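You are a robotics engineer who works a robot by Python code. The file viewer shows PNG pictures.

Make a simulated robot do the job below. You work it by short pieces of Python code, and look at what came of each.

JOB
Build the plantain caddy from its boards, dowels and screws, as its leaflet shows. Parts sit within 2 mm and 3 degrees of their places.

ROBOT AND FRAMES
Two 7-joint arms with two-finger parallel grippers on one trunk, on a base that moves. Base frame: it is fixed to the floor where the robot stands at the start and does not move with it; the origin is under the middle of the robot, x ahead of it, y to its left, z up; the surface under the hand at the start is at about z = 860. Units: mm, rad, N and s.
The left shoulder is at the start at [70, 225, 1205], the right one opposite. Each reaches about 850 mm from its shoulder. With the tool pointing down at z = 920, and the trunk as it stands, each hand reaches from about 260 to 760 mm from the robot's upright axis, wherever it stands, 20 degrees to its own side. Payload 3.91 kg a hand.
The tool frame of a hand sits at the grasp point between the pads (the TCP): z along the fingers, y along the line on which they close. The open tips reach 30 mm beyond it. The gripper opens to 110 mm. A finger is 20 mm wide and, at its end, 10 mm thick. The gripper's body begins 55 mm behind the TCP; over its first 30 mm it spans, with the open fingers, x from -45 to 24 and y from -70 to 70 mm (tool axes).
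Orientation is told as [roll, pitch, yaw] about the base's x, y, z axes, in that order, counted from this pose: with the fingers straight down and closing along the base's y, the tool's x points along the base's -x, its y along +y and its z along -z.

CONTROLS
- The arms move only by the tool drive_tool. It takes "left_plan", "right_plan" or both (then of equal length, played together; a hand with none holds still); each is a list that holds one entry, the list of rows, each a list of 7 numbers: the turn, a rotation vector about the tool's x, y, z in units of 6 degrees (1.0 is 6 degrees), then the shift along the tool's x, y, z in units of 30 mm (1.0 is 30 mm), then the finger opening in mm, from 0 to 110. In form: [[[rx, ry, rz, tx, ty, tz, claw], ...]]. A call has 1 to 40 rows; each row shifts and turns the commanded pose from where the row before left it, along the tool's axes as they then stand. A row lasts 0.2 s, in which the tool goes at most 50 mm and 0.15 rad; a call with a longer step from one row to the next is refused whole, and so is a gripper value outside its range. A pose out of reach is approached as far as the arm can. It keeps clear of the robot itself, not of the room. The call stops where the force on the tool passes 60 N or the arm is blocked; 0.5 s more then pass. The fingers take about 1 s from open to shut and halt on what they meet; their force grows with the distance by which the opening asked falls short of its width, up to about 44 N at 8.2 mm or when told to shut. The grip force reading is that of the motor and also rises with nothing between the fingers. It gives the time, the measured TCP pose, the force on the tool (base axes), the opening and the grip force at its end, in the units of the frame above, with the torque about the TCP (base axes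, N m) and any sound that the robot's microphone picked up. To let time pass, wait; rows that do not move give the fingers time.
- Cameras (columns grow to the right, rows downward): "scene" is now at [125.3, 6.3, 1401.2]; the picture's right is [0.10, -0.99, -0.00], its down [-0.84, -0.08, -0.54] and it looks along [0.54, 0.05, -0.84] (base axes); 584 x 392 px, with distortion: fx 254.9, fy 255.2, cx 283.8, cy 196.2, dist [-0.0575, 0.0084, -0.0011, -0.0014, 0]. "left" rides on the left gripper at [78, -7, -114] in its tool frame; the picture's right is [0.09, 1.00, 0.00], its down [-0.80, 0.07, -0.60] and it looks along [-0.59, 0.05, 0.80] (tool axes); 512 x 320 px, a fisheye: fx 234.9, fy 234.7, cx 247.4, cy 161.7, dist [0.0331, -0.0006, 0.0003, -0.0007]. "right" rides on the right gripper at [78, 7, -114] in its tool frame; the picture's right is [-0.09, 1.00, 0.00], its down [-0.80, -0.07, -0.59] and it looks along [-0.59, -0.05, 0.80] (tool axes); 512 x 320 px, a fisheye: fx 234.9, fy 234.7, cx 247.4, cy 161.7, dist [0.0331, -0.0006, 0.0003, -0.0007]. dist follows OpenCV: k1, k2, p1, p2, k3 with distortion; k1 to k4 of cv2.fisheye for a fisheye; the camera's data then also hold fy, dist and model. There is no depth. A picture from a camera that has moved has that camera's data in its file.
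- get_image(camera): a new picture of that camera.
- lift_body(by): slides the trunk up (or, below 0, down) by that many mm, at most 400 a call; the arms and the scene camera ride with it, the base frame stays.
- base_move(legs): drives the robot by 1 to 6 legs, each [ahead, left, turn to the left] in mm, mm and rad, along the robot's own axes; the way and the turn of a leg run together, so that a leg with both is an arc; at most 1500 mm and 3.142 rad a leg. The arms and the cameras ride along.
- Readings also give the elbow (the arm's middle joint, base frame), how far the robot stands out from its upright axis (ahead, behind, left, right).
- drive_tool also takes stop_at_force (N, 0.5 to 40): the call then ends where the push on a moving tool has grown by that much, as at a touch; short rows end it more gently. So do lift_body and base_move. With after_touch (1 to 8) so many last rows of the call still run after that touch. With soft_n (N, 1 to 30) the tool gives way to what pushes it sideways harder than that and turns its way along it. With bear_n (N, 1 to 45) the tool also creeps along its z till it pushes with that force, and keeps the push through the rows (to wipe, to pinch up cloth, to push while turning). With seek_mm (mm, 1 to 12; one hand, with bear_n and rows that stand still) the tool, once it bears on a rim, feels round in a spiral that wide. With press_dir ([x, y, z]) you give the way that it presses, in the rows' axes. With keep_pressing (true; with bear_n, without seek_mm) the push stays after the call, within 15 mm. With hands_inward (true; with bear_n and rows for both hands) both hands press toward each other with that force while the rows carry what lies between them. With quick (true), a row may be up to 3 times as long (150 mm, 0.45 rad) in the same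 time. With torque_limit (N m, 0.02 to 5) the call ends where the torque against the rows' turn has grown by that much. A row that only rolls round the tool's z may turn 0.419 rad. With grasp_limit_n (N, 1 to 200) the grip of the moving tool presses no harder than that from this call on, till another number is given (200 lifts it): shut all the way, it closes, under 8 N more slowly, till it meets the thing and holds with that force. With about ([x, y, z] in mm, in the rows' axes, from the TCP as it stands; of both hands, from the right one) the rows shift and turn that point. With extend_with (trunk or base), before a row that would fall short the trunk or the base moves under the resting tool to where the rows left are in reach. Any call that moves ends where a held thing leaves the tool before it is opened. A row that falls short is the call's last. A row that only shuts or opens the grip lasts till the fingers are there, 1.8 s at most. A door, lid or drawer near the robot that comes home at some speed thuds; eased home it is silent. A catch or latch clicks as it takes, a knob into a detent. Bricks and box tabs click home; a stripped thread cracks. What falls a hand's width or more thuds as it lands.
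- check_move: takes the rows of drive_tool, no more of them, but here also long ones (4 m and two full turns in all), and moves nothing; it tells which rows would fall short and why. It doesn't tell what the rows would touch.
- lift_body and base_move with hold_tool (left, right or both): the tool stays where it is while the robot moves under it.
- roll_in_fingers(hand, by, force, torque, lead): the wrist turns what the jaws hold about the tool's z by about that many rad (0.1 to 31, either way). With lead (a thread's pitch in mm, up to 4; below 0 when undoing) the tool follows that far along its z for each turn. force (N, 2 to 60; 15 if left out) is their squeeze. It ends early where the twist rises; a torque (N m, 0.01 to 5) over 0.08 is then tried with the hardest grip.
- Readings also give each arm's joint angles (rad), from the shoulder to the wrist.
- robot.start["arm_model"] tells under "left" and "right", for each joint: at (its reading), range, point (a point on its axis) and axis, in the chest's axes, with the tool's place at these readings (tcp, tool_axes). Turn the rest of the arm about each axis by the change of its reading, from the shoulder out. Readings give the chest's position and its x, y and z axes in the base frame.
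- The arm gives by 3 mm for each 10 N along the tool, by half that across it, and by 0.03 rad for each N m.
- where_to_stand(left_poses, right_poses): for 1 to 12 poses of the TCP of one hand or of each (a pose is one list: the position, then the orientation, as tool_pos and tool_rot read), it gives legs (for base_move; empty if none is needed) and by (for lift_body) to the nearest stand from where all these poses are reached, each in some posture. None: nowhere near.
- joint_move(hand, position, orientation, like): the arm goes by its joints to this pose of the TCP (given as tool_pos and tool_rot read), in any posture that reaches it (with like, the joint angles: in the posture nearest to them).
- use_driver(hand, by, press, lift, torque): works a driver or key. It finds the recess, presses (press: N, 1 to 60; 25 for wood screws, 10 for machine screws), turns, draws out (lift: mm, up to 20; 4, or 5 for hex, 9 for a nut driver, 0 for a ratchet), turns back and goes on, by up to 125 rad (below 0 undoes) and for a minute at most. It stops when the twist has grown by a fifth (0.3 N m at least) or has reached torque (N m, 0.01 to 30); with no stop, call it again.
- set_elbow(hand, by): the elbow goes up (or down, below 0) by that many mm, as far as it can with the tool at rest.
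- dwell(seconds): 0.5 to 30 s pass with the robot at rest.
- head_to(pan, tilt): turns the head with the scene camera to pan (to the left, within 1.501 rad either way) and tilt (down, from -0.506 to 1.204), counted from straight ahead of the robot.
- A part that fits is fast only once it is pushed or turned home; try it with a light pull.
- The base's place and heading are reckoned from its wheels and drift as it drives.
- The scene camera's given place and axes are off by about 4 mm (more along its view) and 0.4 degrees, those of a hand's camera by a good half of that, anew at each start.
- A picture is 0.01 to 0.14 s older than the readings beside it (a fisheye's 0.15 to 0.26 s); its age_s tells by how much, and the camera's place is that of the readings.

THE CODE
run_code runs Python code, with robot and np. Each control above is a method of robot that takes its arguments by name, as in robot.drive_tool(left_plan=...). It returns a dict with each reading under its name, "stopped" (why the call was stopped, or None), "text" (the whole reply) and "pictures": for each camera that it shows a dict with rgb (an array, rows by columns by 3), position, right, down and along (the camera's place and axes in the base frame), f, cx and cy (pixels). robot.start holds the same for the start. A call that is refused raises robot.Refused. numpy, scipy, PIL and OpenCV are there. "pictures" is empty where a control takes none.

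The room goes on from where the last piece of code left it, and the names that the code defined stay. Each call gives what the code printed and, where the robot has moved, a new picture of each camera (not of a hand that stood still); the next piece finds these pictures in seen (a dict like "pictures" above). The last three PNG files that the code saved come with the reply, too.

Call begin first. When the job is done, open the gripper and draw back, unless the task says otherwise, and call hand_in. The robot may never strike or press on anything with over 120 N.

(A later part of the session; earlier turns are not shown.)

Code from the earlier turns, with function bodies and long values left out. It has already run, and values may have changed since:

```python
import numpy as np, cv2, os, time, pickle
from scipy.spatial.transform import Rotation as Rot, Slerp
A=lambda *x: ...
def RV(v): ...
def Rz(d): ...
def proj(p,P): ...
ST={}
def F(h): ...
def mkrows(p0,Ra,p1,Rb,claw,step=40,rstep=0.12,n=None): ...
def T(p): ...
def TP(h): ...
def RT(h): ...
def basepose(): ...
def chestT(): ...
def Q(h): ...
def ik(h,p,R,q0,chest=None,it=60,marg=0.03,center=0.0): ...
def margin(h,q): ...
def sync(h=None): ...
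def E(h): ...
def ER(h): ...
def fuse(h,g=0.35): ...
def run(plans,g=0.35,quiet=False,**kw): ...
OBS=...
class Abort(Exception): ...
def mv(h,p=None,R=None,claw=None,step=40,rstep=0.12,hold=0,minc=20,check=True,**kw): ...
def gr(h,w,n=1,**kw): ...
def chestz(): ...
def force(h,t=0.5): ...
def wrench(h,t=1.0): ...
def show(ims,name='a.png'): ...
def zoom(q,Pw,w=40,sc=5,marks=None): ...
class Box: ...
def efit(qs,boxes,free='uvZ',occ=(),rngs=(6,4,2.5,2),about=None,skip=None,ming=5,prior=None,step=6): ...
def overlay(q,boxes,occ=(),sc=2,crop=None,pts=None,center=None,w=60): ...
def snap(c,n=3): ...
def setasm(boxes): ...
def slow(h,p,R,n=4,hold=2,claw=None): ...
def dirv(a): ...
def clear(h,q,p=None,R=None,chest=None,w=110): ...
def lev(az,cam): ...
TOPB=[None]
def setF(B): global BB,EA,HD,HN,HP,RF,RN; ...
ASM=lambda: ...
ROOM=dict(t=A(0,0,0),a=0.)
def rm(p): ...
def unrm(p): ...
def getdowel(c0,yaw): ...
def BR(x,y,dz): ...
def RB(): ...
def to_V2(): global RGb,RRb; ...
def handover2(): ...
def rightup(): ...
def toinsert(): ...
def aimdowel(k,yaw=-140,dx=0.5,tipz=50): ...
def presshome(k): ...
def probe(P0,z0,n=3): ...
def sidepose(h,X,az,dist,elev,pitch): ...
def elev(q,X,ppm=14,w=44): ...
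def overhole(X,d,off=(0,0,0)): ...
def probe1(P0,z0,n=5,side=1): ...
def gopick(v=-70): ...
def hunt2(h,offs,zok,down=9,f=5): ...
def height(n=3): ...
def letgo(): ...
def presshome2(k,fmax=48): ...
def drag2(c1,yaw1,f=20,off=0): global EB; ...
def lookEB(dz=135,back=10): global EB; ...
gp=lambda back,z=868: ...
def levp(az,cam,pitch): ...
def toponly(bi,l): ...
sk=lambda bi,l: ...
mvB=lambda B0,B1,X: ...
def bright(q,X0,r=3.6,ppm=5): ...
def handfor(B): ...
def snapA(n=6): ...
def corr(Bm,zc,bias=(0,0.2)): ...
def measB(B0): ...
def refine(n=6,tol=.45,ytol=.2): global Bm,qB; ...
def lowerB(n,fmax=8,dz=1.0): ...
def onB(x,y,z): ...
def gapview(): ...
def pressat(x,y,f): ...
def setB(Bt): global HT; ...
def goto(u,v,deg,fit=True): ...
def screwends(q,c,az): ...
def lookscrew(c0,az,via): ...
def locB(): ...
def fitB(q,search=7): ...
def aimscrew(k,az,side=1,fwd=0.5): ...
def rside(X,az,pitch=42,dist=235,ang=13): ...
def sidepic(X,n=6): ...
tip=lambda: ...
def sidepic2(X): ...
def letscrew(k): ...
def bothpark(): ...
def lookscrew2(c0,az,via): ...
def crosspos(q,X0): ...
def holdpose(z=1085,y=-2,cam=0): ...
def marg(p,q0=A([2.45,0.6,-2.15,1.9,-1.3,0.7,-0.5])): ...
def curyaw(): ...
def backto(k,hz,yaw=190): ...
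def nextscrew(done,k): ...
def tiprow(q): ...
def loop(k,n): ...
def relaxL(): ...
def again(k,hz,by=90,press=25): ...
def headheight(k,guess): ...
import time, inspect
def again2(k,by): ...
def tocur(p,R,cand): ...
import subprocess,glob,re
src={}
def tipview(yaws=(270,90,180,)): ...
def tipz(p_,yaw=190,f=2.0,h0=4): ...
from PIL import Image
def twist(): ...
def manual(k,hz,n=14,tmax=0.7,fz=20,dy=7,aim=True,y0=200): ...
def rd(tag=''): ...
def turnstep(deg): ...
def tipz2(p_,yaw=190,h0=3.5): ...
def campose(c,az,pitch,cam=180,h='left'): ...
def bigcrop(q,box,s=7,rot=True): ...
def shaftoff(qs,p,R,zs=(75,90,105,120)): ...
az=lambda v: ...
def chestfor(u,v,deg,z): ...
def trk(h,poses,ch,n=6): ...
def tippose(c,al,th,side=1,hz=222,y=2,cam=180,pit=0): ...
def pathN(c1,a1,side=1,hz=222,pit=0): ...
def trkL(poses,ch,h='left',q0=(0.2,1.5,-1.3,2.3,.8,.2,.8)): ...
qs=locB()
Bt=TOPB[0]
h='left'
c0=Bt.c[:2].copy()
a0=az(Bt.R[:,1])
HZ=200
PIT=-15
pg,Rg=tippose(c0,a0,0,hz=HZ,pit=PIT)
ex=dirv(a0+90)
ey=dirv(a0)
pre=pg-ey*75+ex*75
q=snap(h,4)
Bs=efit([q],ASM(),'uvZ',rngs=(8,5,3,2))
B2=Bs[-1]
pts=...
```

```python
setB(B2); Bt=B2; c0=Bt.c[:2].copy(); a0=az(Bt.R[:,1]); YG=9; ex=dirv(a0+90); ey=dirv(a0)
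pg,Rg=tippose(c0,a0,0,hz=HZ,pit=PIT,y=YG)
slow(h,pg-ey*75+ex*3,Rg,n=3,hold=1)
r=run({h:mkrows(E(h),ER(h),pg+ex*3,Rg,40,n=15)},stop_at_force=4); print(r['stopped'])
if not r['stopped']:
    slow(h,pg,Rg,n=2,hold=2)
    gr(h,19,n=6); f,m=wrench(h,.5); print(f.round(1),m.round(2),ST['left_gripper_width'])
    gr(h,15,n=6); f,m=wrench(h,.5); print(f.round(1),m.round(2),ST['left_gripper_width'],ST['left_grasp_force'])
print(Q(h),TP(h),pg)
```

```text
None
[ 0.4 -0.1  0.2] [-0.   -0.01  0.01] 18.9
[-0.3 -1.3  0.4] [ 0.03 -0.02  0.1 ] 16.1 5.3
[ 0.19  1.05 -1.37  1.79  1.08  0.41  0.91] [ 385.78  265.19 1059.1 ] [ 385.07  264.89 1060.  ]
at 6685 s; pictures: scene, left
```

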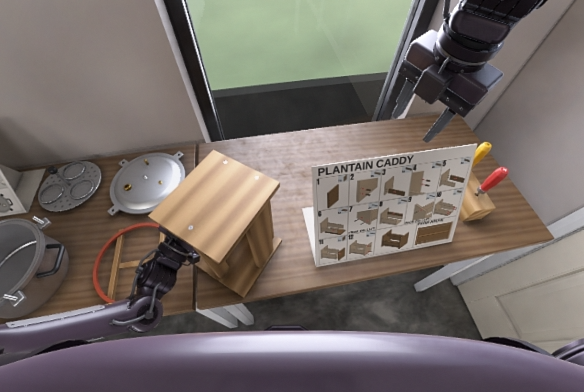

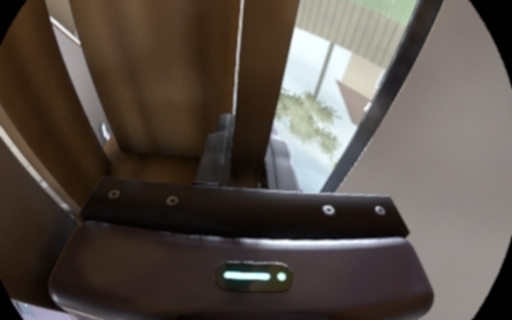

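```python
c1=rm((328,165,0))[:2]; a1=-22+ROOM['a']; kw=dict(hz=HZ,pit=PIT,y=YG)
poses=[tippose(c0+(c1-c0)*t,a0+(a1-a0)*t,0,**kw) for t in np.linspace(0,1,5)]+[tippose(c1,a1,th,**kw) for th in range(6,91,6)]
p,R_=poses[-1]; poses+=[(p+A(0,0,z),R_) for z in (40,80,120,160)]
rows=[]
for (pa,Ra),(pb,Rb_) in zip(poses[:-1],poses[1:]): rows+=mkrows(pa,Ra,pb,Rb_,0,n=1)
print(len(rows),robot.check_move(left_plan=[rows])['text'][:500])
asm=OBS.pop('asm'); qq=Q(h)
for p,R_ in poses[::3]:
    qq,e=ik(h,p,R_,qq,None,it=30,center=.4); print(p.round(),round(e,1),round(margin(h,qq),2),clear(h,qq,w=40))
OBS['asm']=asm
```

```text
23 every row is in reach
[ 385.  265. 1060.] 0.0 0.51 (53, 'nb/cam')
[ 367.  262. 1060.] 0.0 0.5 (84, 'nb/cam')
[ 402.  246. 1074.] 0.0 0.47 (115, 'nb/cam')
[ 467.  224. 1076.] 0.0 0.44 (154, 'nb/cam')
[ 529.  204. 1058.] 0.0 0.62 (165, 'leaf/body')
[ 583.  186. 1020.] 0.0 0.77 (168, 'leaf/body')
[623. 172. 966.] 0.0 0.57 (153, 'wall/fing')
[ 632.  169. 1026.] 0.0 0.46 (142, 'wall/body')
at 6685 s; pictures: scene
```

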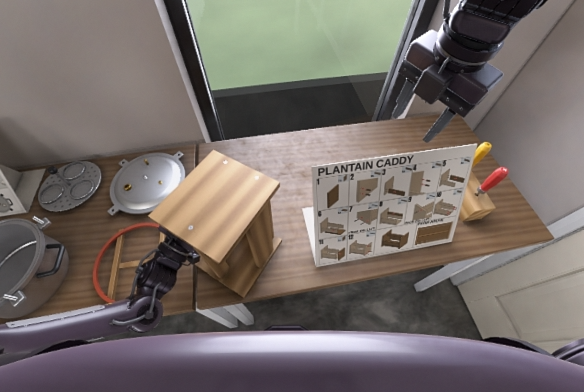

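```python
gr(h,0,n=5,grasp_limit_n=200); f,m=wrench(h,.5); print(f.round(1),m.round(2),ST['left_gripper_width'],ST['left_grasp_force'])
dz=0.0
for t in np.linspace(0,1,7)[1:]:
    p,R_=tippose(c0+(c1-c0)*t,a0+(a1-a0)*t,0,**kw); r=slow(h,p+A(0,0,dz),R_,n=4,hold=2)
    f=T(F(h)); m=T(ST['left_moment']); print(round(t,2),TP(h).round(1),f.round(1),m.round(2),'dz %.1f'%dz)
    dz+=np.clip((f[2]+2)*.15,-1,1)
    if r['stopped'] or np.linalg.norm(f)>25: break
f,m=wrench(h,.5); print(f.round(1),m.round(2))
```

```text
[-0.8  1.5  2.6] [ 0.01 -0.03  0.03] 15.8 44.0
0.17 [ 380.   264.7 1060.1] [2.5 2.  1.8] [ 0.58  0.6  -0.27] dz 0.0
0.33 [ 376.6  264.2 1061.2] [-2.3  0.6  0.6] [-0.29 -0.27 -0.45] dz 0.6
0.5 [ 372.6  261.8 1059.1] [-0.8 -0.4 -0.2] [-0.28 -0.64 -0.33] dz 1.0
0.67 [ 368.   263.5 1059.7] [-1.8 -1.3 -4.1] [ 0.   -0.33 -0.32] dz 1.2
0.83 [ 364.   262.5 1058.9] [-0.7  1.4 -1.6] [-0.23 -0.52 -0.23] dz 0.9
1.0 [ 359.1  260.6 1059.2] [-2.1  0.2 -3.9] [-0.09 -0.21 -0.37] dz 1.0
[-2.2 -0.6 -2.4] [-0.04 -0.14 -0.32]
at 6695 s; pictures: scene, left
```

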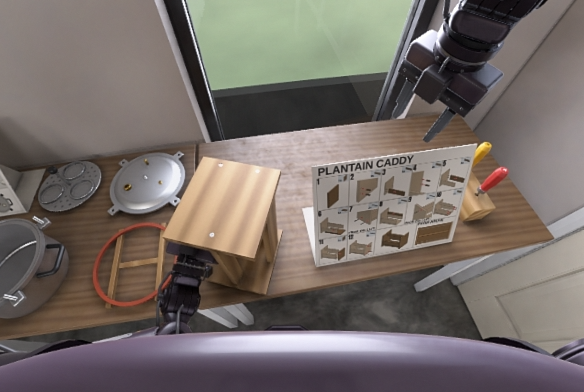

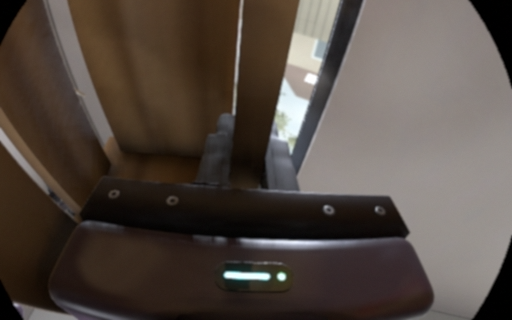

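```python
TH=0
def rollto(th1,step=5,ft=-9):
    global TH,dz
    while TH<th1-1e-6:
        TH=min(th1,TH+step); p,R_=tippose(c1,a1,TH,**kw); r=slow(h,p+A(0,0,dz),R_,n=4,hold=2)
        f=T(F(h)); m=T(ST['left_moment']); ex=dirv(a1+90); ey=dirv(a1)
        print(TH,TP(h).round(1),'F %.1f %.1f %.1f'%(f@ex,f@ey,f[2]),'M %.2f %.2f %.2f'%(m@ex,m@ey,m[2]),'dz %.1f'%dz,'w',ST['left_gripper_width'],'err',(TP(h)-p).round(1))
        dz+=np.clip((f[2]-ft)*.1,-.8,1.2)
        if r['stopped'] or np.linalg.norm(f)>25: print('STOP'); break
rollto(45)
```

```text
5 [ 375.8  254.4 1067. ] F -2.4 -2.4 -5.7 M -0.24 -0.06 -0.29 dz 0.7 w 15.6 err [-2.   0.1  0.3]
10 [ 392.8  246.9 1072.2] F -0.2 -1.6 -5.8 M -0.02 0.01 -0.32 dz 1.0 w 15.6 err [-2.3 -1.6  0.3]
15 [ 411.4  242.4 1074.6] F -1.9 -0.5 -8.8 M -0.10 -0.17 -0.14 dz 1.3 w 15.6 err [-1.4 -0.2 -0.8]
20 [ 429.4  236.6 1078.5] F -0.7 -2.0 -12.0 M -0.03 0.26 -0.10 dz 1.4 w 15.6 err [-1.3  0.1  1.1]
25 [ 447.1  231.9 1079.1] F -1.4 -0.9 -11.4 M 0.04 0.20 -0.15 dz 1.1 w 15.6 err [-1.5  1.4  1.5]
30 [ 466.7  225.  1076.9] F -0.5 -1.1 -13.4 M 0.09 0.38 -0.12 dz 0.8 w 15.6 err [0.1 0.5 0.7]
35 [ 484.5  220.  1073.2] F 0.9 -0.8 -10.0 M 0.19 0.41 -0.18 dz 0.4 w 15.6 err [0.1 1.5 0. ]
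40 [ 500.9  214.1 1069.8] F 0.0 -2.5 -10.8 M 0.42 0.43 -0.35 dz 0.3 w 15.6 err [-1.   1.4  1.3]
45 [ 517.5  208.5 1061.7] F 0.8 -2.2 -11.3 M 0.47 0.28 -0.33 dz 0.1 w 15.6 err [-1.4  1.5 -0.5]
at 6708 s; pictures: scene, left
```

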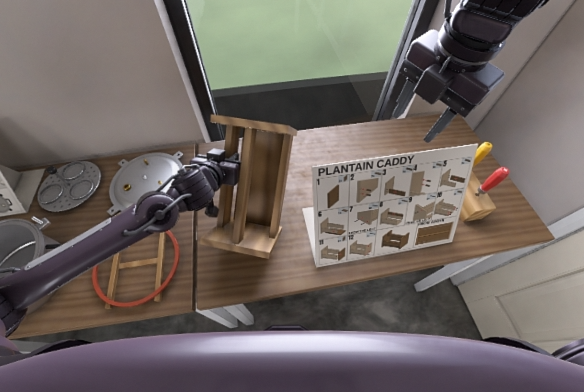

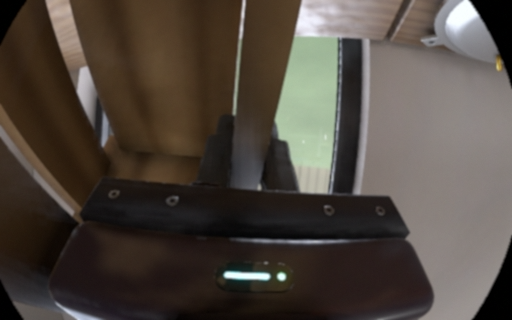

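```python
rollto(85,ft=-11)
```

```text
50 [ 534.9  201.6 1053.8] F 0.5 -1.3 -12.0 M 0.21 0.46 -0.23 dz -0.1 w 16.0 err [-0.4  0.2 -0.6]
55 [ 550.   197.2 1043.9] F 1.4 0.3 -10.6 M 0.09 0.48 -0.10 dz -0.2 w 16.0 err [-1.   1.  -1.3]
60 [ 564.3  191.5 1034.2] F -0.1 -0.3 -11.2 M 0.08 0.37 -0.06 dz -0.2 w 16.0 err [-1.6  0.3 -0.3]
65 [ 578.9  186.8 1022.4] F -0.1 -0.7 -11.9 M -0.07 0.64 -0.10 dz -0.2 w 15.9 err [-1.   0.3 -0.1]
70 [ 592.6  182.9 1008.6] F 1.0 0.3 -9.7 M 0.13 0.59 -0.23 dz -0.3 w 15.5 err [-0.1  0.7 -0.6]
75 [604.  178.3 995.4] F 0.6 -0.9 -11.5 M 0.11 0.61 -0.20 dz -0.2 w 15.9 err [-0.5  0.1  0.6]
80 [615.3 175.  979.8] F 0.2 -0.8 -12.3 M -0.03 0.63 -0.13 dz -0.2 w 15.9 err [0.2 0.3 0.4]
85 [623.6 172.6 964.1] F 1.5 0.2 -13.5 M -0.11 0.79 -0.20 dz -0.4 w 15.9 err [-0.6  0.9  1. ]
at 6720 s; pictures: scene, left
```

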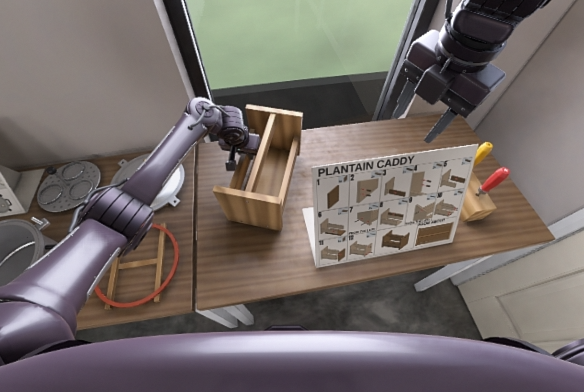

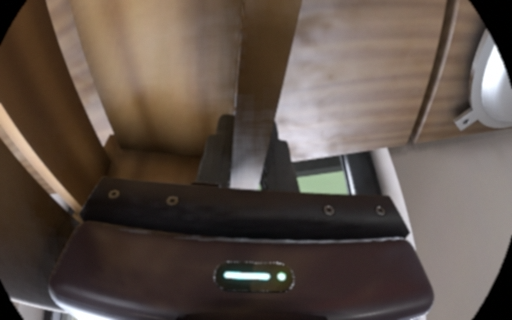

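```python
for i in range(14):
    TH+=1.0 if TH<88 else .4; p,R_=tippose(c1,a1,TH,**kw); r=slow(h,p+A(0,0,dz),R_,n=2,hold=3)
    f=T(F(h)); m=T(ST['left_moment']); print(round(TH,1),TP(h).round(1),f.round(1),m.round(2))
    if f[2]>-3 or r['stopped']: break
print(wrench(h,1.0))
```

```text
86.0 [627.3 171.5 960.1] [  1.    0.  -14.7] [ 0.71 -0.66 -0.02]
87.0 [627.2 170.4 956.1] [ -0.    0.2 -13.6] [ 0.73 -0.44 -0.15]
88.0 [628.4 170.2 953.8] [ -0.6  -1.2 -13.4] [ 0.61 -0.43 -0.05]
88.4 [629.2 170.3 950.4] [ -0.1  -0.9 -12.9] [ 0.67 -0.59  0.06]
88.8 [629.9 171.  951.3] [ -0.2   0.1 -14.2] [ 0.65 -0.58  0.01]
89.2 [630.8 170.7 947.6] [  0.7  -0.2 -13.2] [ 0.64 -0.47  0.04]
89.6 [629.9 170.7 947.7] [  0.   -0.7 -14.7] [ 0.7  -0.59 -0.04]
90.0 [631.9 169.8 946. ] [  0.3  -1.  -13.7] [ 0.72 -0.79  0.08]
90.4 [633.3 170.9 945.5] [ -2.6   1.8 -10. ] [ 0.15 -0.93 -0.22]
90.8 [634.3 171.4 944.6] [ 1.4  0.6 -6.6] [ 0.36 -0.71 -0.23]
91.2 [634.3 171.4 944.6] [-2.9  3.7 -1.9] [ 0.15 -0.83 -0.05]
(array([-1.61,  2.5 , -2.6 ]), array([ 0.19, -0.17, -0.3 ]))
at 6736 s; pictures: scene, left
```

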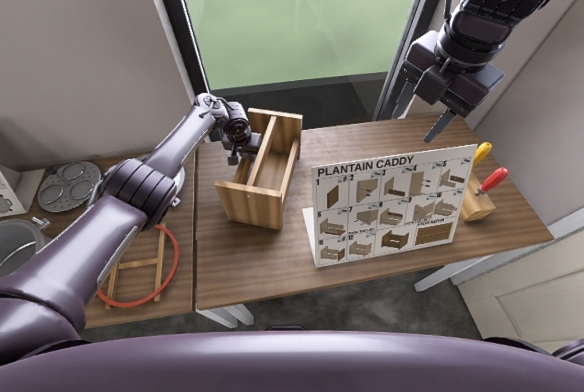

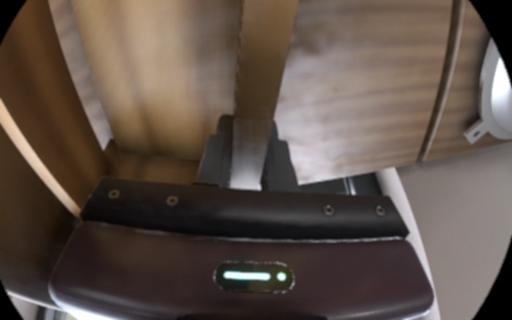

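```python
gr(h,14,n=4); gr(h,19,n=4); gr(h,36,n=5); f,m=wrench(h,.5); print(f.round(1),m.round(2)); sync(h)
ex=dirv(a1+90); OBS.pop('asm',None)
slow(h,E(h)+ex*4,ER(h),n=2,hold=1)
r=run({h:mkrows(E(h),ER(h),E(h)+A(0,0,70),ER(h),36,n=14)},stop_at_force=4); print(r['stopped'])
if not r['stopped']:
    slow(h,E(h)+ex*25+A(0,0,25),ER(h),n=4,hold=0); slow(h,E(h)+A(0,0,110)-dirv(a1)*30,ER(h),n=6,hold=2)
print(force(h,.5),TP(h))
```

```text
[-0.1 -0.2  0.2] [ 0.01 -0.03  0.02]
None
[-0.65  0.28  0.4 ] [ 613.46  206.15 1146.3 ]
at 6752 s; pictures: scene, left
```

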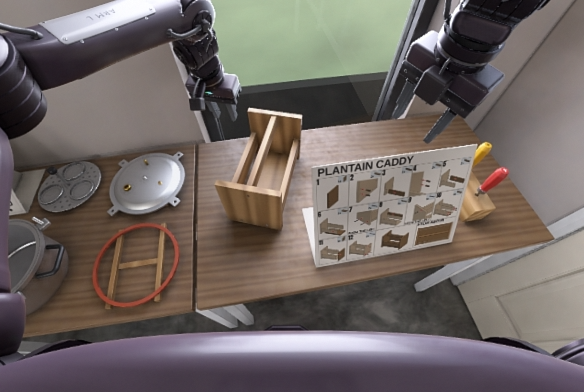

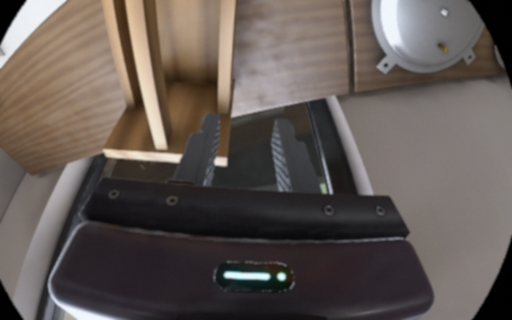

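```python
ey=dirv(a1); ex=dirv(a1+90); piv=A(c1[0],c1[1],860)+ey*95; cc=piv+ey*151
Rt=RV(ex*np.radians(90))
def upright(Bx): return Box(piv+Rt@(Bx.c-piv),Rt@Bx.R,Bx.h*2)
setB(Box(A(c1[0],c1[1],1154),Rz(a1-a0)@Bt.R,Bt.h*2)); UP=[upright(x) for x in ASM()]; setasm(UP)
qs=snap('scene',6); UP=efit([qs],UP,'uvZ',rngs=(8,5,3,2)); setasm(UP)
ims=[]; QF=[]
for along,zc in ((40,1230),(-60,1230)):
    p_,R_=campose(cc+ey*along+A(0,0,zc-860),a1,100)
    p_,R_=campose(cc+ey*along+A(0,0,zc-860)+ey*30,a1,112)
    try:
        mv(h,p_,R_,hold=4,minc=25); q=snap(h,8); QF.append(q); ims.append(bigcrop(q,(96,0,416,200),4,False))
    except Abort as e: print(e)
if ims: Image.fromarray(np.vstack(ims)).save('a.png')
Image.fromarray(bigcrop(qs,(195,95,325,240),7,False)).save('b.png')
```

```text
fit shift [-72.7  19.9   0. ] turn deg [ 0.    0.   -9.07] n 390 med px 0.46
reach: left hand would fall short: row 2, 3, 4, 5, 6 (row 2: joint 3 at its end (1 is at the shoulder); short by 4.0 mm and 0.017 rad; no clear posture reaches the last pose from here; it does with the base 200.0 mm ahead and 0.0 to the left; with extend_with the robot looks for a place from which the rows are in reach)
reach: left hand would fall short: row 4, 5, 6 (row 4: joint 3 at its end (1 is at the shoulder); short by 18.0 mm and 0.105 rad; no clear posture reaches the last pose from here; it does with the base 100.0 mm ahead and 0.0 to the left; it does with the tool turned by [-0.035, -0.524, 0.0] rad about the base axes; with extend_with the robot looks for a place from which the rows are in reach)
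at 6752 s; pictures: scene, b.png
```

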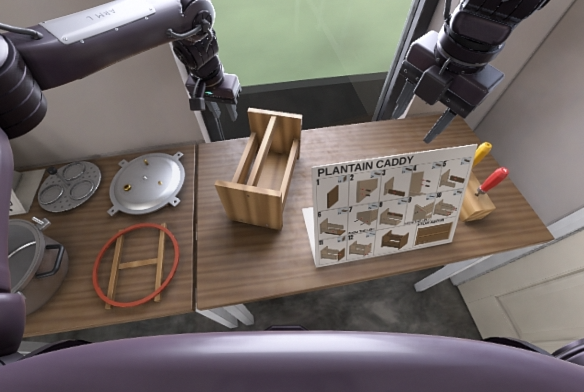

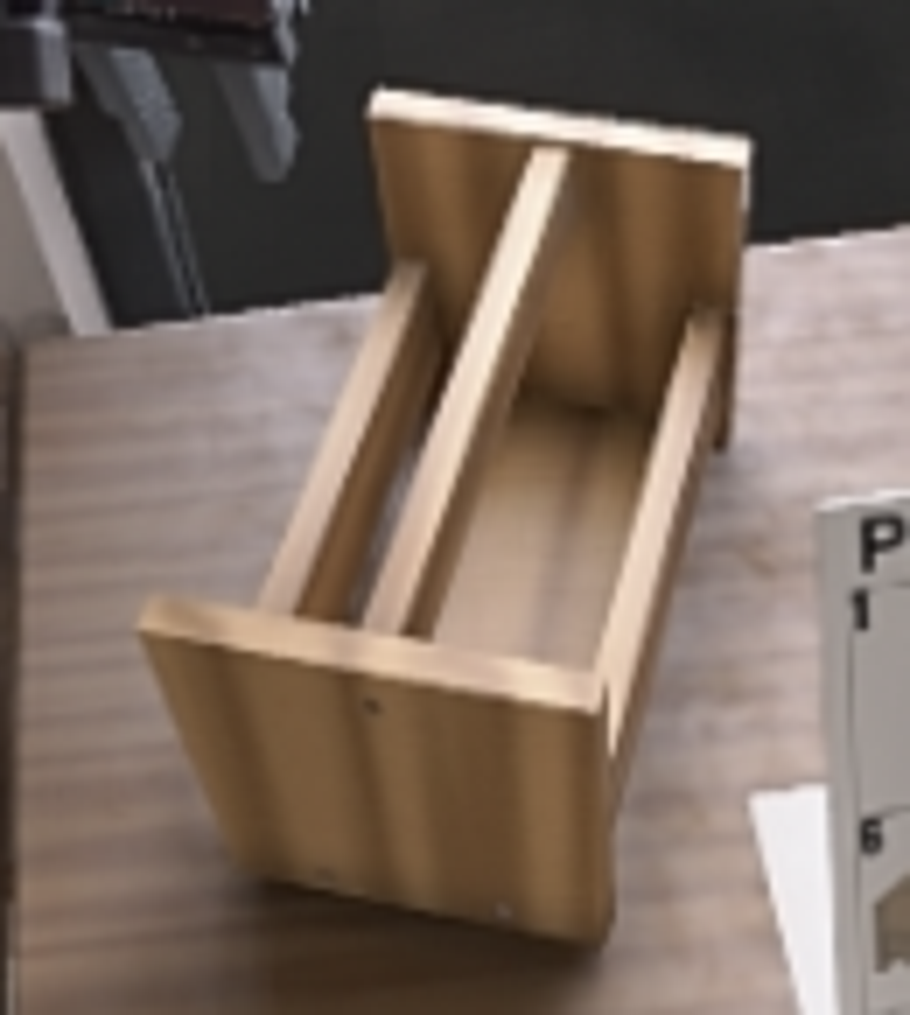

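```python
print([ (x.c.round(),) for x in UP], cc)
UP=[upright(x) for x in ASM()]; print([x.c.round() for x in UP]); setasm(UP)
ims=[]; QF=[]
for off,zc,pit in ((60,1250,90),(170,1200,75)):
    p_,R_=campose(cc+ex*off+A(0,0,zc-860),a1-90,pit)
    try:
        mv(h,p_,R_,hold=4,minc=25); q=snap(h,8); QF.append(q); ims.append(bigcrop(q,(56,0,456,180),4,False))
    except Abort as e: print(e)
if ims: Image.fromarray(np.vstack(ims)).save('a.png')
```

```text
[(array([363., 202., 955.]),), (array([524., 200., 932.]),), (array([456.,  71., 932.]),), (array([490., 135., 874.]),), (array([ 490.,  135., 1026.]),), (array([616.,  69., 955.]),)] [562.42 115.38 860.  ]
[array([427., 161., 955.]), array([586., 185., 932.]), array([539.,  46., 932.]), array([562., 115., 874.]), array([ 562.,  115., 1026.]), array([698.,  70., 955.])]
reach: left hand would fall short: row 1, 2, 3, 4, 5, 6, 7, 8, 9, 10, 11, 12, 13, 14, 15, 16, 17, 18, 19, 20, 21, 22, 23, 24, 25, 26, 27, 28, 29, 30, 31, 32, 33, 34, 35, 36, 37, 38, 39, 40 (row 1: joint 3 at its end (1 is at the shoulder); short by 6.0 mm and 0.0 rad; no clear posture reaches the last pose from here; with extend_with the robot looks for a place from which the rows are in reach)
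at 6756 s; pictures: scene, left, a.png
```

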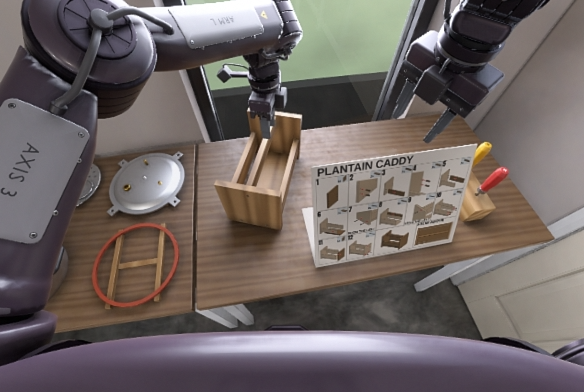

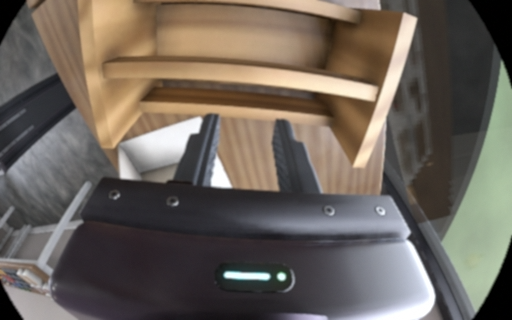

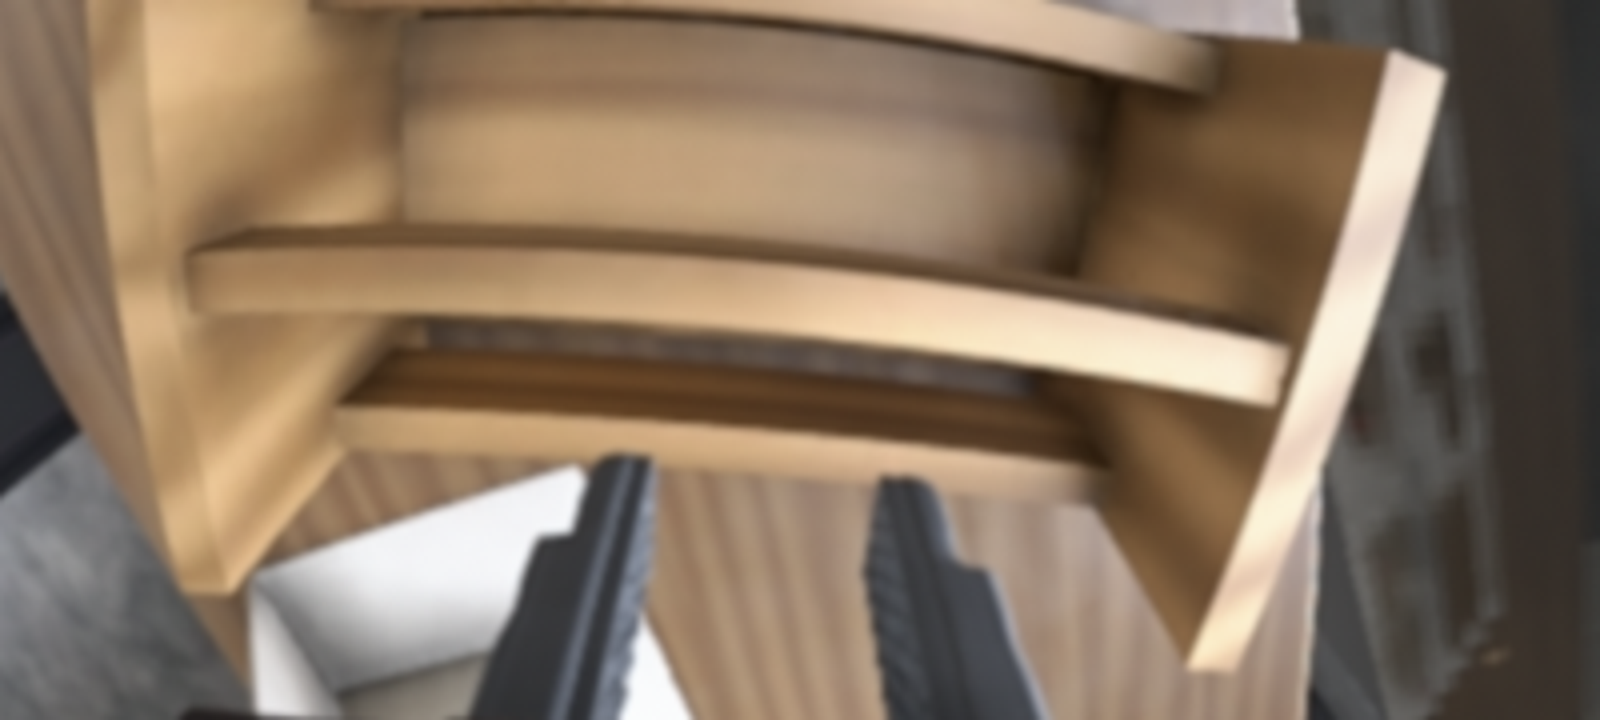

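```python
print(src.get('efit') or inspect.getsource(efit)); print(src.get('overlay'))
for off,al,zc,pit in ((70,-60,1215,75),(0,-60,1215,75),(-70,-60,1215,75),(0,-170,1215,75)):
    p_,R_=campose(cc+ex*off+ey*al+A(0,0,zc-860),a1,pit)
    try:
        mv(h,p_,R_,hold=4,minc=25); q=snap(h,8); QF.append(q)
    except Abort as e: print(str(e)[:200])
print(len(QF))
```

```text
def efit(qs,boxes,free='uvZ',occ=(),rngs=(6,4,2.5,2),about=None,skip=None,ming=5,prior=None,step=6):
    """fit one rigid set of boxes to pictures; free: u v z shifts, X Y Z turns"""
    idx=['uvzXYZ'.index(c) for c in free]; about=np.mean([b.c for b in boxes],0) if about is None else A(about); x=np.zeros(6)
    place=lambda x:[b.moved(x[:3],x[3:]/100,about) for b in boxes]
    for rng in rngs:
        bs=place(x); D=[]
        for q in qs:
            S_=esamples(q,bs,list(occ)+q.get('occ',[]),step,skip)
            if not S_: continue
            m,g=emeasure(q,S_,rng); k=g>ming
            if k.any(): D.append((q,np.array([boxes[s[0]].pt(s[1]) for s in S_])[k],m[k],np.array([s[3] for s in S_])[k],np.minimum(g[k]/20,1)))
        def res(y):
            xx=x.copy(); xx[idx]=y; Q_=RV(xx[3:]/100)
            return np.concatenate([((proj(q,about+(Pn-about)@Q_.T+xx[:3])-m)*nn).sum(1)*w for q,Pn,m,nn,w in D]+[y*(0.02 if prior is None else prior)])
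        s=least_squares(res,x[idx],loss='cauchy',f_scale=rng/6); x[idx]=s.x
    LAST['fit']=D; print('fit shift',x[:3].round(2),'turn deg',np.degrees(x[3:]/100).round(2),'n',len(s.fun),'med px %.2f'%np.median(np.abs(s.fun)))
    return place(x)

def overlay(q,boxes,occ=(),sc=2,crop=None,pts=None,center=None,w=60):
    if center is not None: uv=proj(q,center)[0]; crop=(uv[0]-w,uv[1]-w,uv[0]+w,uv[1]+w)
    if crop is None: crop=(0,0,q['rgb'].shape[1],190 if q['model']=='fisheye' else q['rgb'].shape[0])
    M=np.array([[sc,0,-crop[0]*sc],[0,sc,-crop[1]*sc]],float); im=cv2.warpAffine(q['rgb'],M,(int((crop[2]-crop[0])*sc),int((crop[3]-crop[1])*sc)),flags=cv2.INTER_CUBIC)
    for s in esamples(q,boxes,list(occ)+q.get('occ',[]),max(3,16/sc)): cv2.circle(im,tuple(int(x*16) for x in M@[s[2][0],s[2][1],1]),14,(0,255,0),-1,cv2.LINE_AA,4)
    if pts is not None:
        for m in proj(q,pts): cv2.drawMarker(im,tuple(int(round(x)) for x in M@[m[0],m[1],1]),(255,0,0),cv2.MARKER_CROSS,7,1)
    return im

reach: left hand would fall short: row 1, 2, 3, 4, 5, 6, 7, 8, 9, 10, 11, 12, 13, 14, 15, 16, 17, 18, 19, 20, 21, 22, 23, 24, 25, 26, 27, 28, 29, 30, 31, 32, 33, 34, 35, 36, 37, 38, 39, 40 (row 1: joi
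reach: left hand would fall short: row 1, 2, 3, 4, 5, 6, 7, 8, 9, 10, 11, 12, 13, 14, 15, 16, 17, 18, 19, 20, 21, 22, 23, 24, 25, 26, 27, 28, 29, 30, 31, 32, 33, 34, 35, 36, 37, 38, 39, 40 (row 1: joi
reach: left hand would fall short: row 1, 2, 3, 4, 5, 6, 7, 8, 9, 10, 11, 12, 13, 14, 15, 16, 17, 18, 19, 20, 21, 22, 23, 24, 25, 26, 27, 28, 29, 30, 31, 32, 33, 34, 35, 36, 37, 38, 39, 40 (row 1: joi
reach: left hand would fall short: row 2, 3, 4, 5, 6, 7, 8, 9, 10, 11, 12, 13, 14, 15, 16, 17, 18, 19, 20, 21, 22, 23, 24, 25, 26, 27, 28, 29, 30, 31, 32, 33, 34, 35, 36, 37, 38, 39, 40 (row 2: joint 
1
at 6756 s; pictures: scene
```

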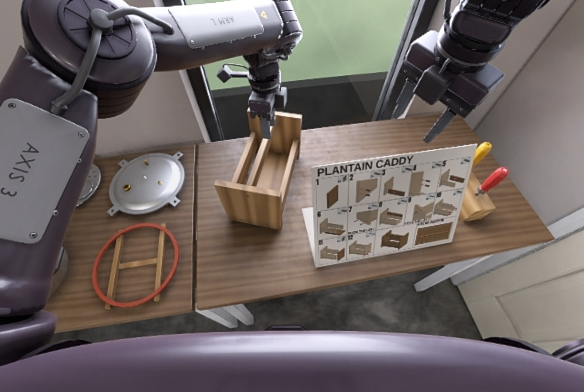

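```python
print(Q(h),TP(h),ST['left_elbow'])
U2=efit(QF,UP,'uvZ',rngs=(6,4,2.5,2))
show([overlay(QF[0],U2,sc=3),overlay(qs,UP,sc=5,crop=(195,95,325,240))])
```

```text
[ 1.87 -0.11 -2.33  0.81 -1.15  0.74  0.77] [-951.02  731.08  417.52] [227.0, 330.8, 1448.2]
fit shift [  7.73 -14.64   0.  ] turn deg [  0.     0.   -12.63] n 368 med px 0.28
at 6756 s; pictures: none, as the robot has not moved
```

```python
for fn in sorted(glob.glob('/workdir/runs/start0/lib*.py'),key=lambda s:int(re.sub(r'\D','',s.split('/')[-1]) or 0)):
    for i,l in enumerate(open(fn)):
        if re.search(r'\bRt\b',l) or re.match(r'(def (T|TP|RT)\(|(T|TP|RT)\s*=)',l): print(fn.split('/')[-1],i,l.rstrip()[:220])
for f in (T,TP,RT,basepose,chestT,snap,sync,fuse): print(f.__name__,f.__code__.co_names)
print(ST['left_tool_pos'],ST['robot x, y, heading'],ST['chest position'])
```

```text
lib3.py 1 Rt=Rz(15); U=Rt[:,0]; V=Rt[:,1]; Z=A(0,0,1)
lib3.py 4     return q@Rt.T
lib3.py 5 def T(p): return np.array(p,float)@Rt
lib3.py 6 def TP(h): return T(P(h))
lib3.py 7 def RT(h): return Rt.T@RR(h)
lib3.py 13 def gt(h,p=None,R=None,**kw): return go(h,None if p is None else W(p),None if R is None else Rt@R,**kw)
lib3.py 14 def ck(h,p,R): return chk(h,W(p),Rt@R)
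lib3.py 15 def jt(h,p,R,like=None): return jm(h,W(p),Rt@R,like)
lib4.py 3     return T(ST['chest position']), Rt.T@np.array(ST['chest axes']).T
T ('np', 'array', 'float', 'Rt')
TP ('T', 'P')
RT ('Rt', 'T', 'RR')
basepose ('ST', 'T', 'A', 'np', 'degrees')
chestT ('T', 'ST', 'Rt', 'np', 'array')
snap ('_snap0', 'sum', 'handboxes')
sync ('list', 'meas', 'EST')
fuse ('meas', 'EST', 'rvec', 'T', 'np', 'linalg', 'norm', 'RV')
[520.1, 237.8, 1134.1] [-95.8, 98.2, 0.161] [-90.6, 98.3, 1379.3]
at 6756 s; pictures: none, as the robot has not moved
```

```python
Rt=Rz(15); sync(); print(TP('left'),TP('right'),basepose())
ROLL=RV(dirv(a1+90)*np.radians(90))
UP=[Box(piv+ROLL@(x.c-piv),ROLL@x.R,x.h*2) for x in ASM()]
qs=snap('scene',6); q=snap('left',8); QF=[q]
U1=efit([qs],UP,'uvZ',rngs=(6,4,2.5,2)); UP=efit([q],U1,'uvZ',rngs=(6,4,2.5,2)); setasm(UP)
show([overlay(q,UP,sc=3),overlay(qs,U1,sc=4,crop=(195,95,325,240))])
```

```text
[ 563.93   95.09 1134.1 ] [ 360.86 -141.93 1305.6 ] [-67.12 119.65  -5.78]
fit shift [-0.56  0.01  0.  ] turn deg [0.   0.   0.16] n 565 med px 0.23
fit shift [2.19 1.65 0.  ] turn deg [ 0.    0.   -0.64] n 539 med px 0.44
at 6756 s; pictures: none, as the robot has not moved
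```

```python
cc=A(*np.mean([UP[0].c,UP[5].c],0)[:2],860); a2=az(UP[5].c-UP[0].c); ex=dirv(a2+90); ey=dirv(a2)
for o_,l_,z_,pt_ in ((70,-70,1215,72),(0,-70,1215,72),(-70,-70,1215,72),(-40,-190,1215,72),(60,-190,1215,72)):
    p_,R_=campose(cc+ex*o_+ey*l_+A(0,0,z_-860),a2,pt_)
    try:
        mv(h,p_,R_,hold=4,minc=25); q=snap(h,8); QF.append(q)
    except Abort as e: print(str(e)[:200])
print(len(QF))
UP=efit(QF,UP,'uvzXYZ',rngs=(4,2.5,2))
for i,nm in enumerate(['End A','rail','rail','bottom','handle','End B']):
    o=efit(QF,[UP[i]],'uvzXYZ',occ=[x for j,x in enumerate(UP) if j!=i],rngs=(3,2,2),prior=.3)[0]
    d=o.c-UP[i].c; w_=np.degrees(Rot.from_matrix(o.R@UP[i].R.T).as_rotvec())
    print('   ',nm,'along/across/up',round(d@ey,1),round(d@ex,1),round(d[2],1),'turn about long/across/up',round(w_@ey,1),round(w_@ex,1),round(w_[2],1))
Image.fromarray(np.vstack([overlay(q,UP,sc=3,crop=(56,0,456,170)) for q in (QF[0],QF[min(2,len(QF)-1)],QF[-1])])).save('a.png')
```

```text
6
fit shift [0.76 0.91 0.89] turn deg [0.1  0.11 0.1 ] n 2043 med px 0.46
fit shift [ 0.88 -0.69  0.78] turn deg [-0.07 -0.24 -0.42] n 151 med px 0.19
    End A along/across/up 1.1 -0.4 0.8 turn about long/across/up 0.0 -0.2 -0.4
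fit shift [-2.52  0.65  1.09] turn deg [ 0.38 -0.91 -0.2 ] n 363 med px 0.18
    rail along/across/up -2.6 -0.2 1.1 turn about long/across/up 0.7 -0.7 -0.2
fit shift [-3.12  0.36  0.02] turn deg [-2.17 -0.72  0.45] n 392 med px 0.33
    rail along/across/up -3.1 -0.7 0.0 turn about long/across/up -1.8 -1.4 0.5
fit shift [ 0.18  0.83 -5.13] turn deg [ 3.79 -1.66 -0.01] n 216 med px 0.20
    bottom along/across/up -0.1 0.8 -5.1 turn about long/across/up 4.1 -0.3 -0.0
fit shift [ 0.49 -0.95  0.68] turn deg [-3.83  0.32 -0.02] n 461 med px 0.28
    handle along/across/up 0.8 -0.7 0.7 turn about long/across/up -3.7 -0.9 -0.0
fit shift [ 3.04 -1.99  1.63] turn deg [-0.9 -3.2 -0. ] n 329 med px 0.26
    End B along/across/up 3.5 -0.9 1.6 turn about long/across/up 0.2 -3.3 -0.0
at 6768 s; pictures: scene, left, a.png
```

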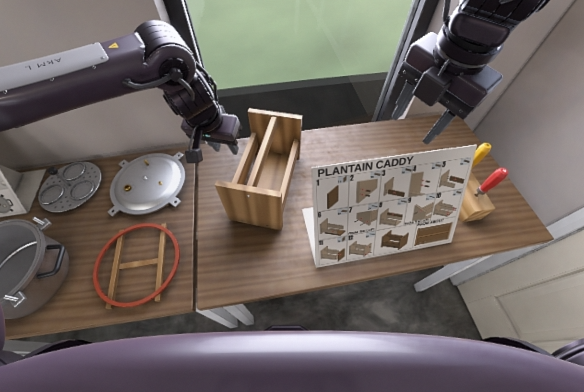

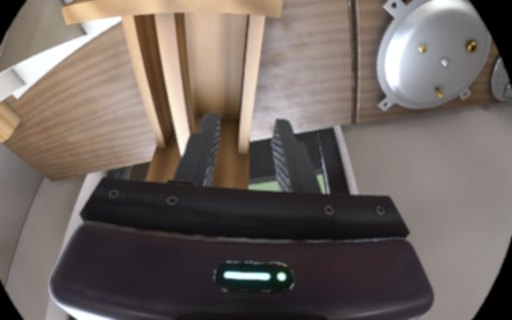

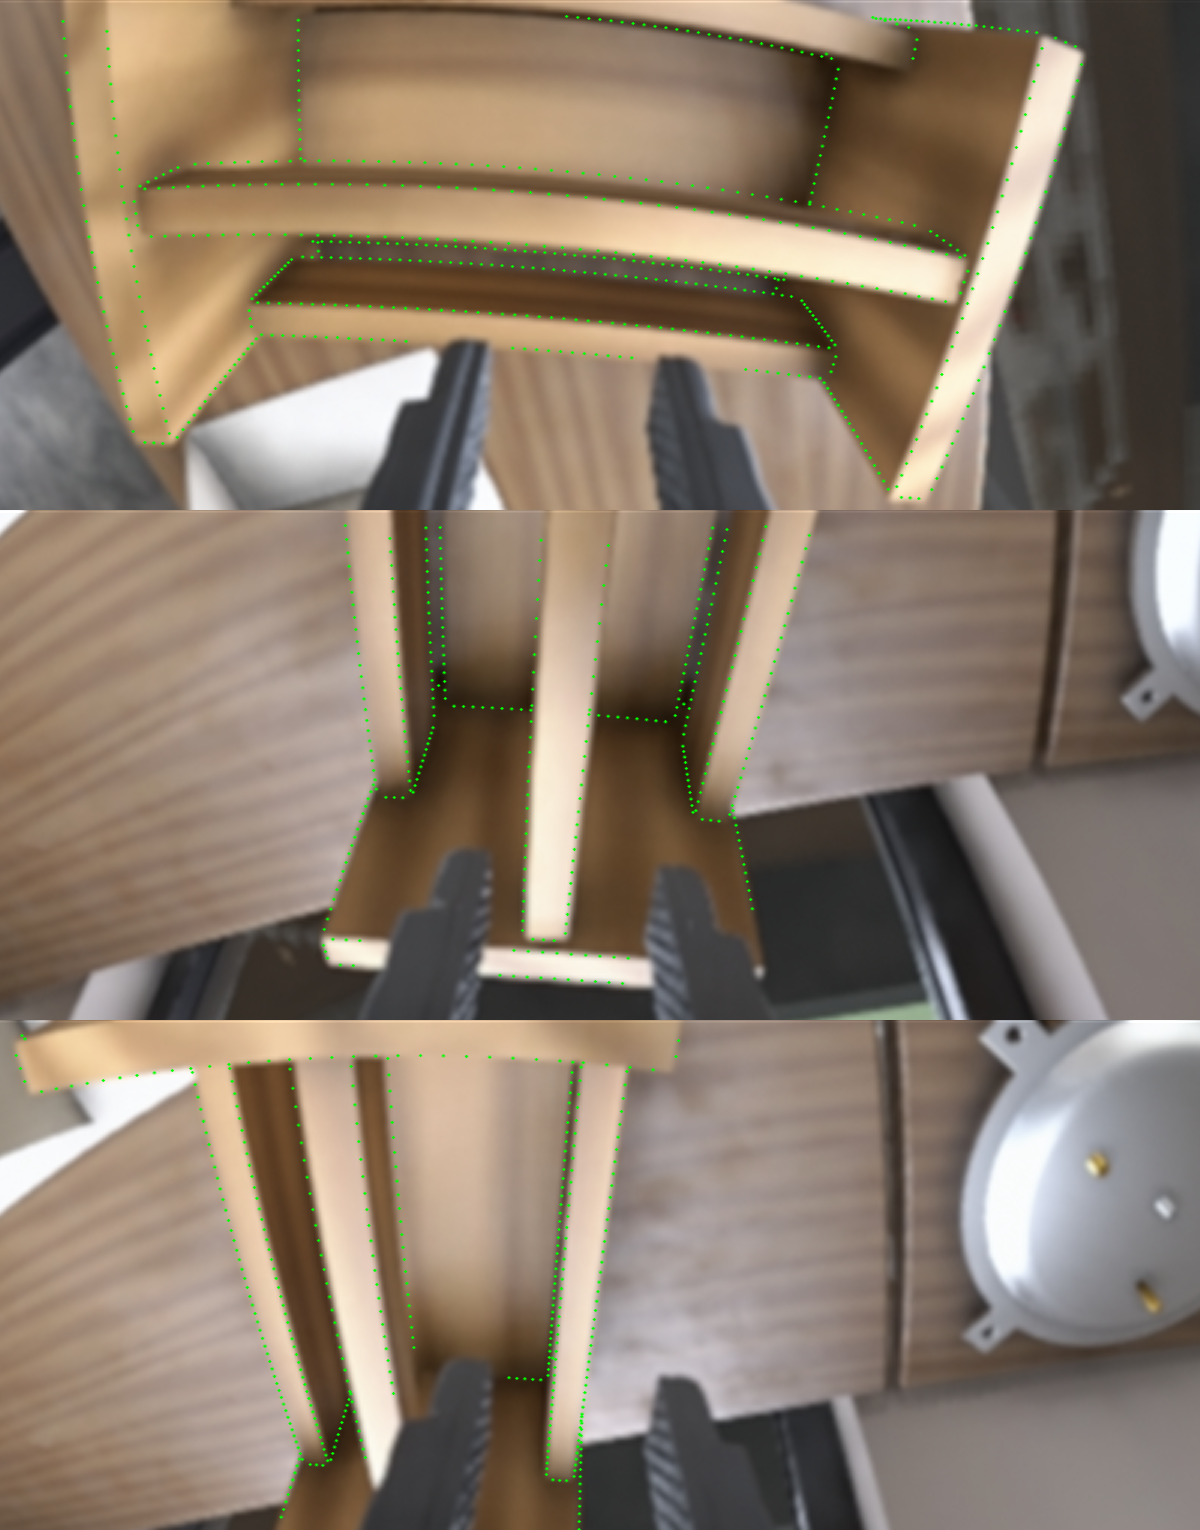

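```python
cc=A(*np.mean([UP[0].c,UP[5].c],0)[:2],860); a2=az(UP[5].c-UP[0].c); ex=dirv(a2+90); ey=dirv(a2)
QH=[]
for o_ in (75,50,-50,-75):
    p_,R_=campose(cc+ex*o_+ey*-110+A(0,0,1195-860),a2,70)
    try:
        mv(h,p_,R_,hold=5,minc=18); q=snap(h,10); QH.append(q)
    except Abort as e: print(str(e)[:200])
zt=UP[4].c[2]+18
def strip(q,l0=-50,l1=30,xs=np.arange(-45,45.01,.1)):
    ls=np.arange(l0,l1,1.0); Pn=cc[None,None]+ls[:,None,None]*ey+xs[None,:,None]*ex+A(0,0,zt-860)
    uv=proj(q,Pn.reshape(-1,3)).reshape(len(ls),len(xs),2).astype('f4')
    return xs,cv2.remap(q['rgb'].astype('f4'),uv[...,0],uv[...,1],cv2.INTER_CUBIC)
ims=[]
for q in QH:
    xs,im=strip(q); cp=A(q['position'])-cc; cx_,H_=cp@ex,cp[2]+860-zt; s_g=np.sign(cx_)
    xb=cx_+(s_g*8-cx_)*H_/(H_+36)
    g=im.mean(0); d=np.linalg.norm(np.gradient(cv2.GaussianBlur(g[None],(0,0),3)[0],axis=0),axis=1); found=[]
    for x0 in (-s_g*8,s_g*8,xb):
        k=np.abs(xs-x0)<3; i=np.where(k)[0][d[k].argmax()]; found.append((round(xs[i],2),round(float(d[i]),2)))
    xt=found[1][0]; xb2=cx_+(found[2][0]-cx_)*(H_+36)/H_
    print('cam x %.1f H %.1f'%(cx_,H_),'pred %.1f'%xb,found,'bottom-top %.2f mm = %.1f deg'%(xb2-xt,np.degrees((xb2-xt)/36)))
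    im=np.clip(cv2.resize(im,(900,200)),0,255).astype('uint8')
    for x0 in (-8,8,xb): cv2.line(im,(int((x0+45)*10),0),(int((x0+45)*10),25),(0,255,0),1)
    ims.append(im)
Image.fromarray(np.vstack(ims)).save('a.png')
```

```text
cam x 77.2 H 151.5 pred 21.3 [(np.float64(-7.5), 11.6), (np.float64(8.7), 9.69), (np.float64(19.7), 1.84)] bottom-top -2.68 mm = -4.3 deg
cam x 51.1 H 150.1 pred 16.3 [(np.float64(-7.4), 11.11), (np.float64(8.6), 10.45), (np.float64(14.9), 1.35)] bottom-top -2.37 mm = -3.8 deg
cam x -50.4 H 150.4 pred -16.2 [(np.float64(8.2), 9.97), (np.float64(-7.3), 8.67), (np.float64(-16.2), 1.46)] bottom-top -0.72 mm = -1.2 deg
cam x -74.7 H 150.9 pred -20.8 [(np.float64(8.3), 8.68), (np.float64(-7.0), 9.03), (np.float64(-19.9), 0.87)] bottom-top 0.17 mm = 0.3 deg
at 6775 s; pictures: scene, left, a.png
```

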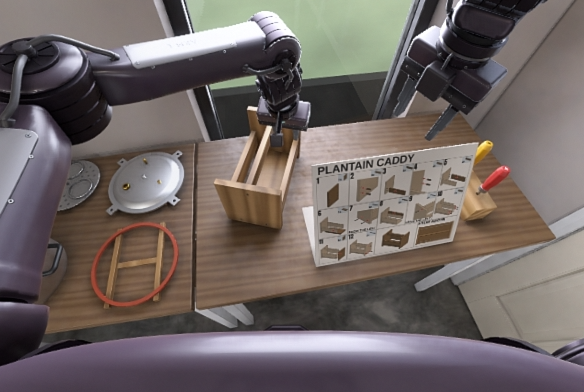

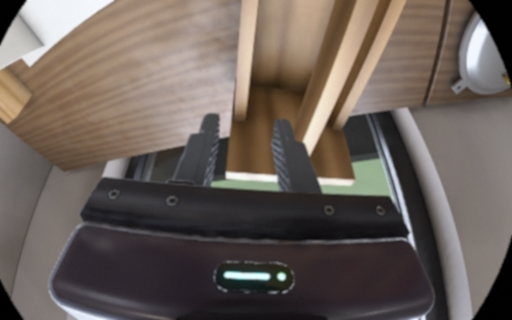

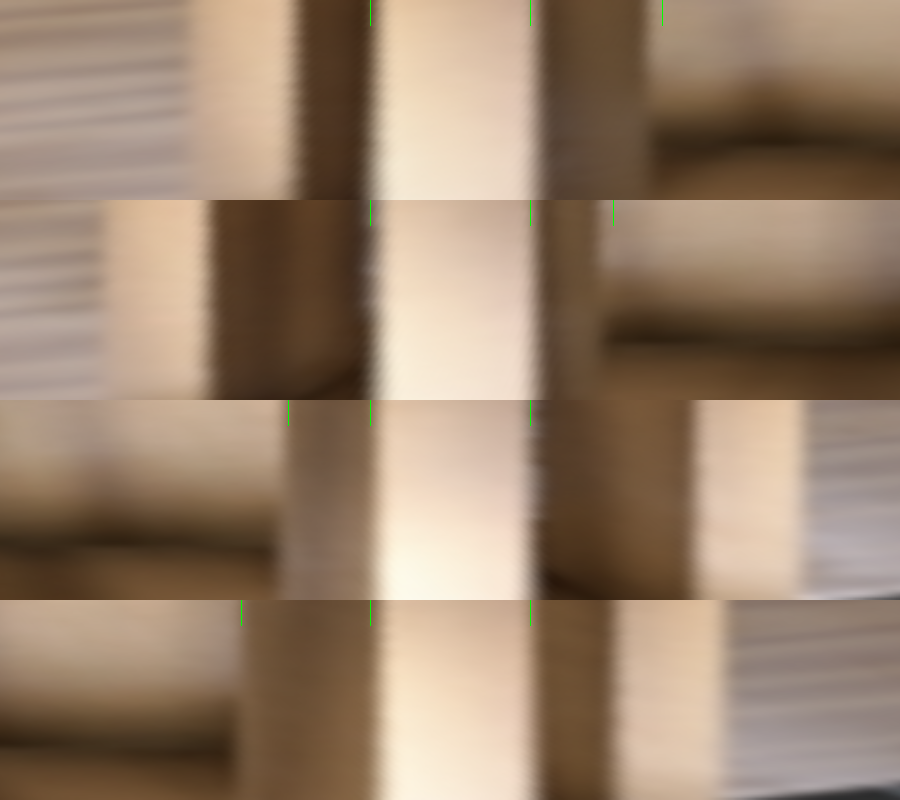

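```python
hc=UP[4].c+ex*0.3+ey*-20; print(hc)
def gpose(c,phi,up=9,pit=80):
    Q_=RV(ey*np.radians(phi)); R_=levp(a2,180,pit); return c+Q_@(A(0,0,up)-ey*3),Q_@R_
def tiltnow(): return float(np.degrees(np.arctan2(RT(h)[2,1],abs(RT(h)[:,1]@ex)))*np.sign(RT(h)[:,1]@ex))
p_,R_=gpose(hc,0)
mv(h,p_+A(0,0,70),R_,hold=2,minc=15)
r=run({h:mkrows(E(h),ER(h),p_,R_,36,n=12)+[[0,0,0,0,0,0,36]]*2},stop_at_force=4); print(r['stopped'],TP(h),p_,tiltnow())
q=snap(h,3); f0,m0=wrench(h,1.5); print(f0,m0)
gr(h,21,n=6); print(wrench(h,.5),ST['left_gripper_width'],ST['left_grasp_force'])
print('check sign: RV(ey,+5) moves a point below the axis by',(RV(ey*np.radians(5))@A(0,0,-18))@ex, 'and lifts +x by',(RV(ey*np.radians(5))@ex)[2])
```

```text
[ 546.13  124.57 1026.89]
None [ 543.59  126.62 1037.3 ] [ 543.29  125.55 1035.89] -0.16926490655087448
[ 0.61 -0.06 -0.4 ] [-0.02 -0.04  0.  ]
(array([-0.68, -0.23,  0.7 ]), array([0.  , 0.  , 0.01])) 21.2 0.7
check sign: RV(ey,+5) moves a point below the axis by 1.568803369457847 and lifts +x by 0.08715574274765817
at 6783 s; pictures: scene, left
```

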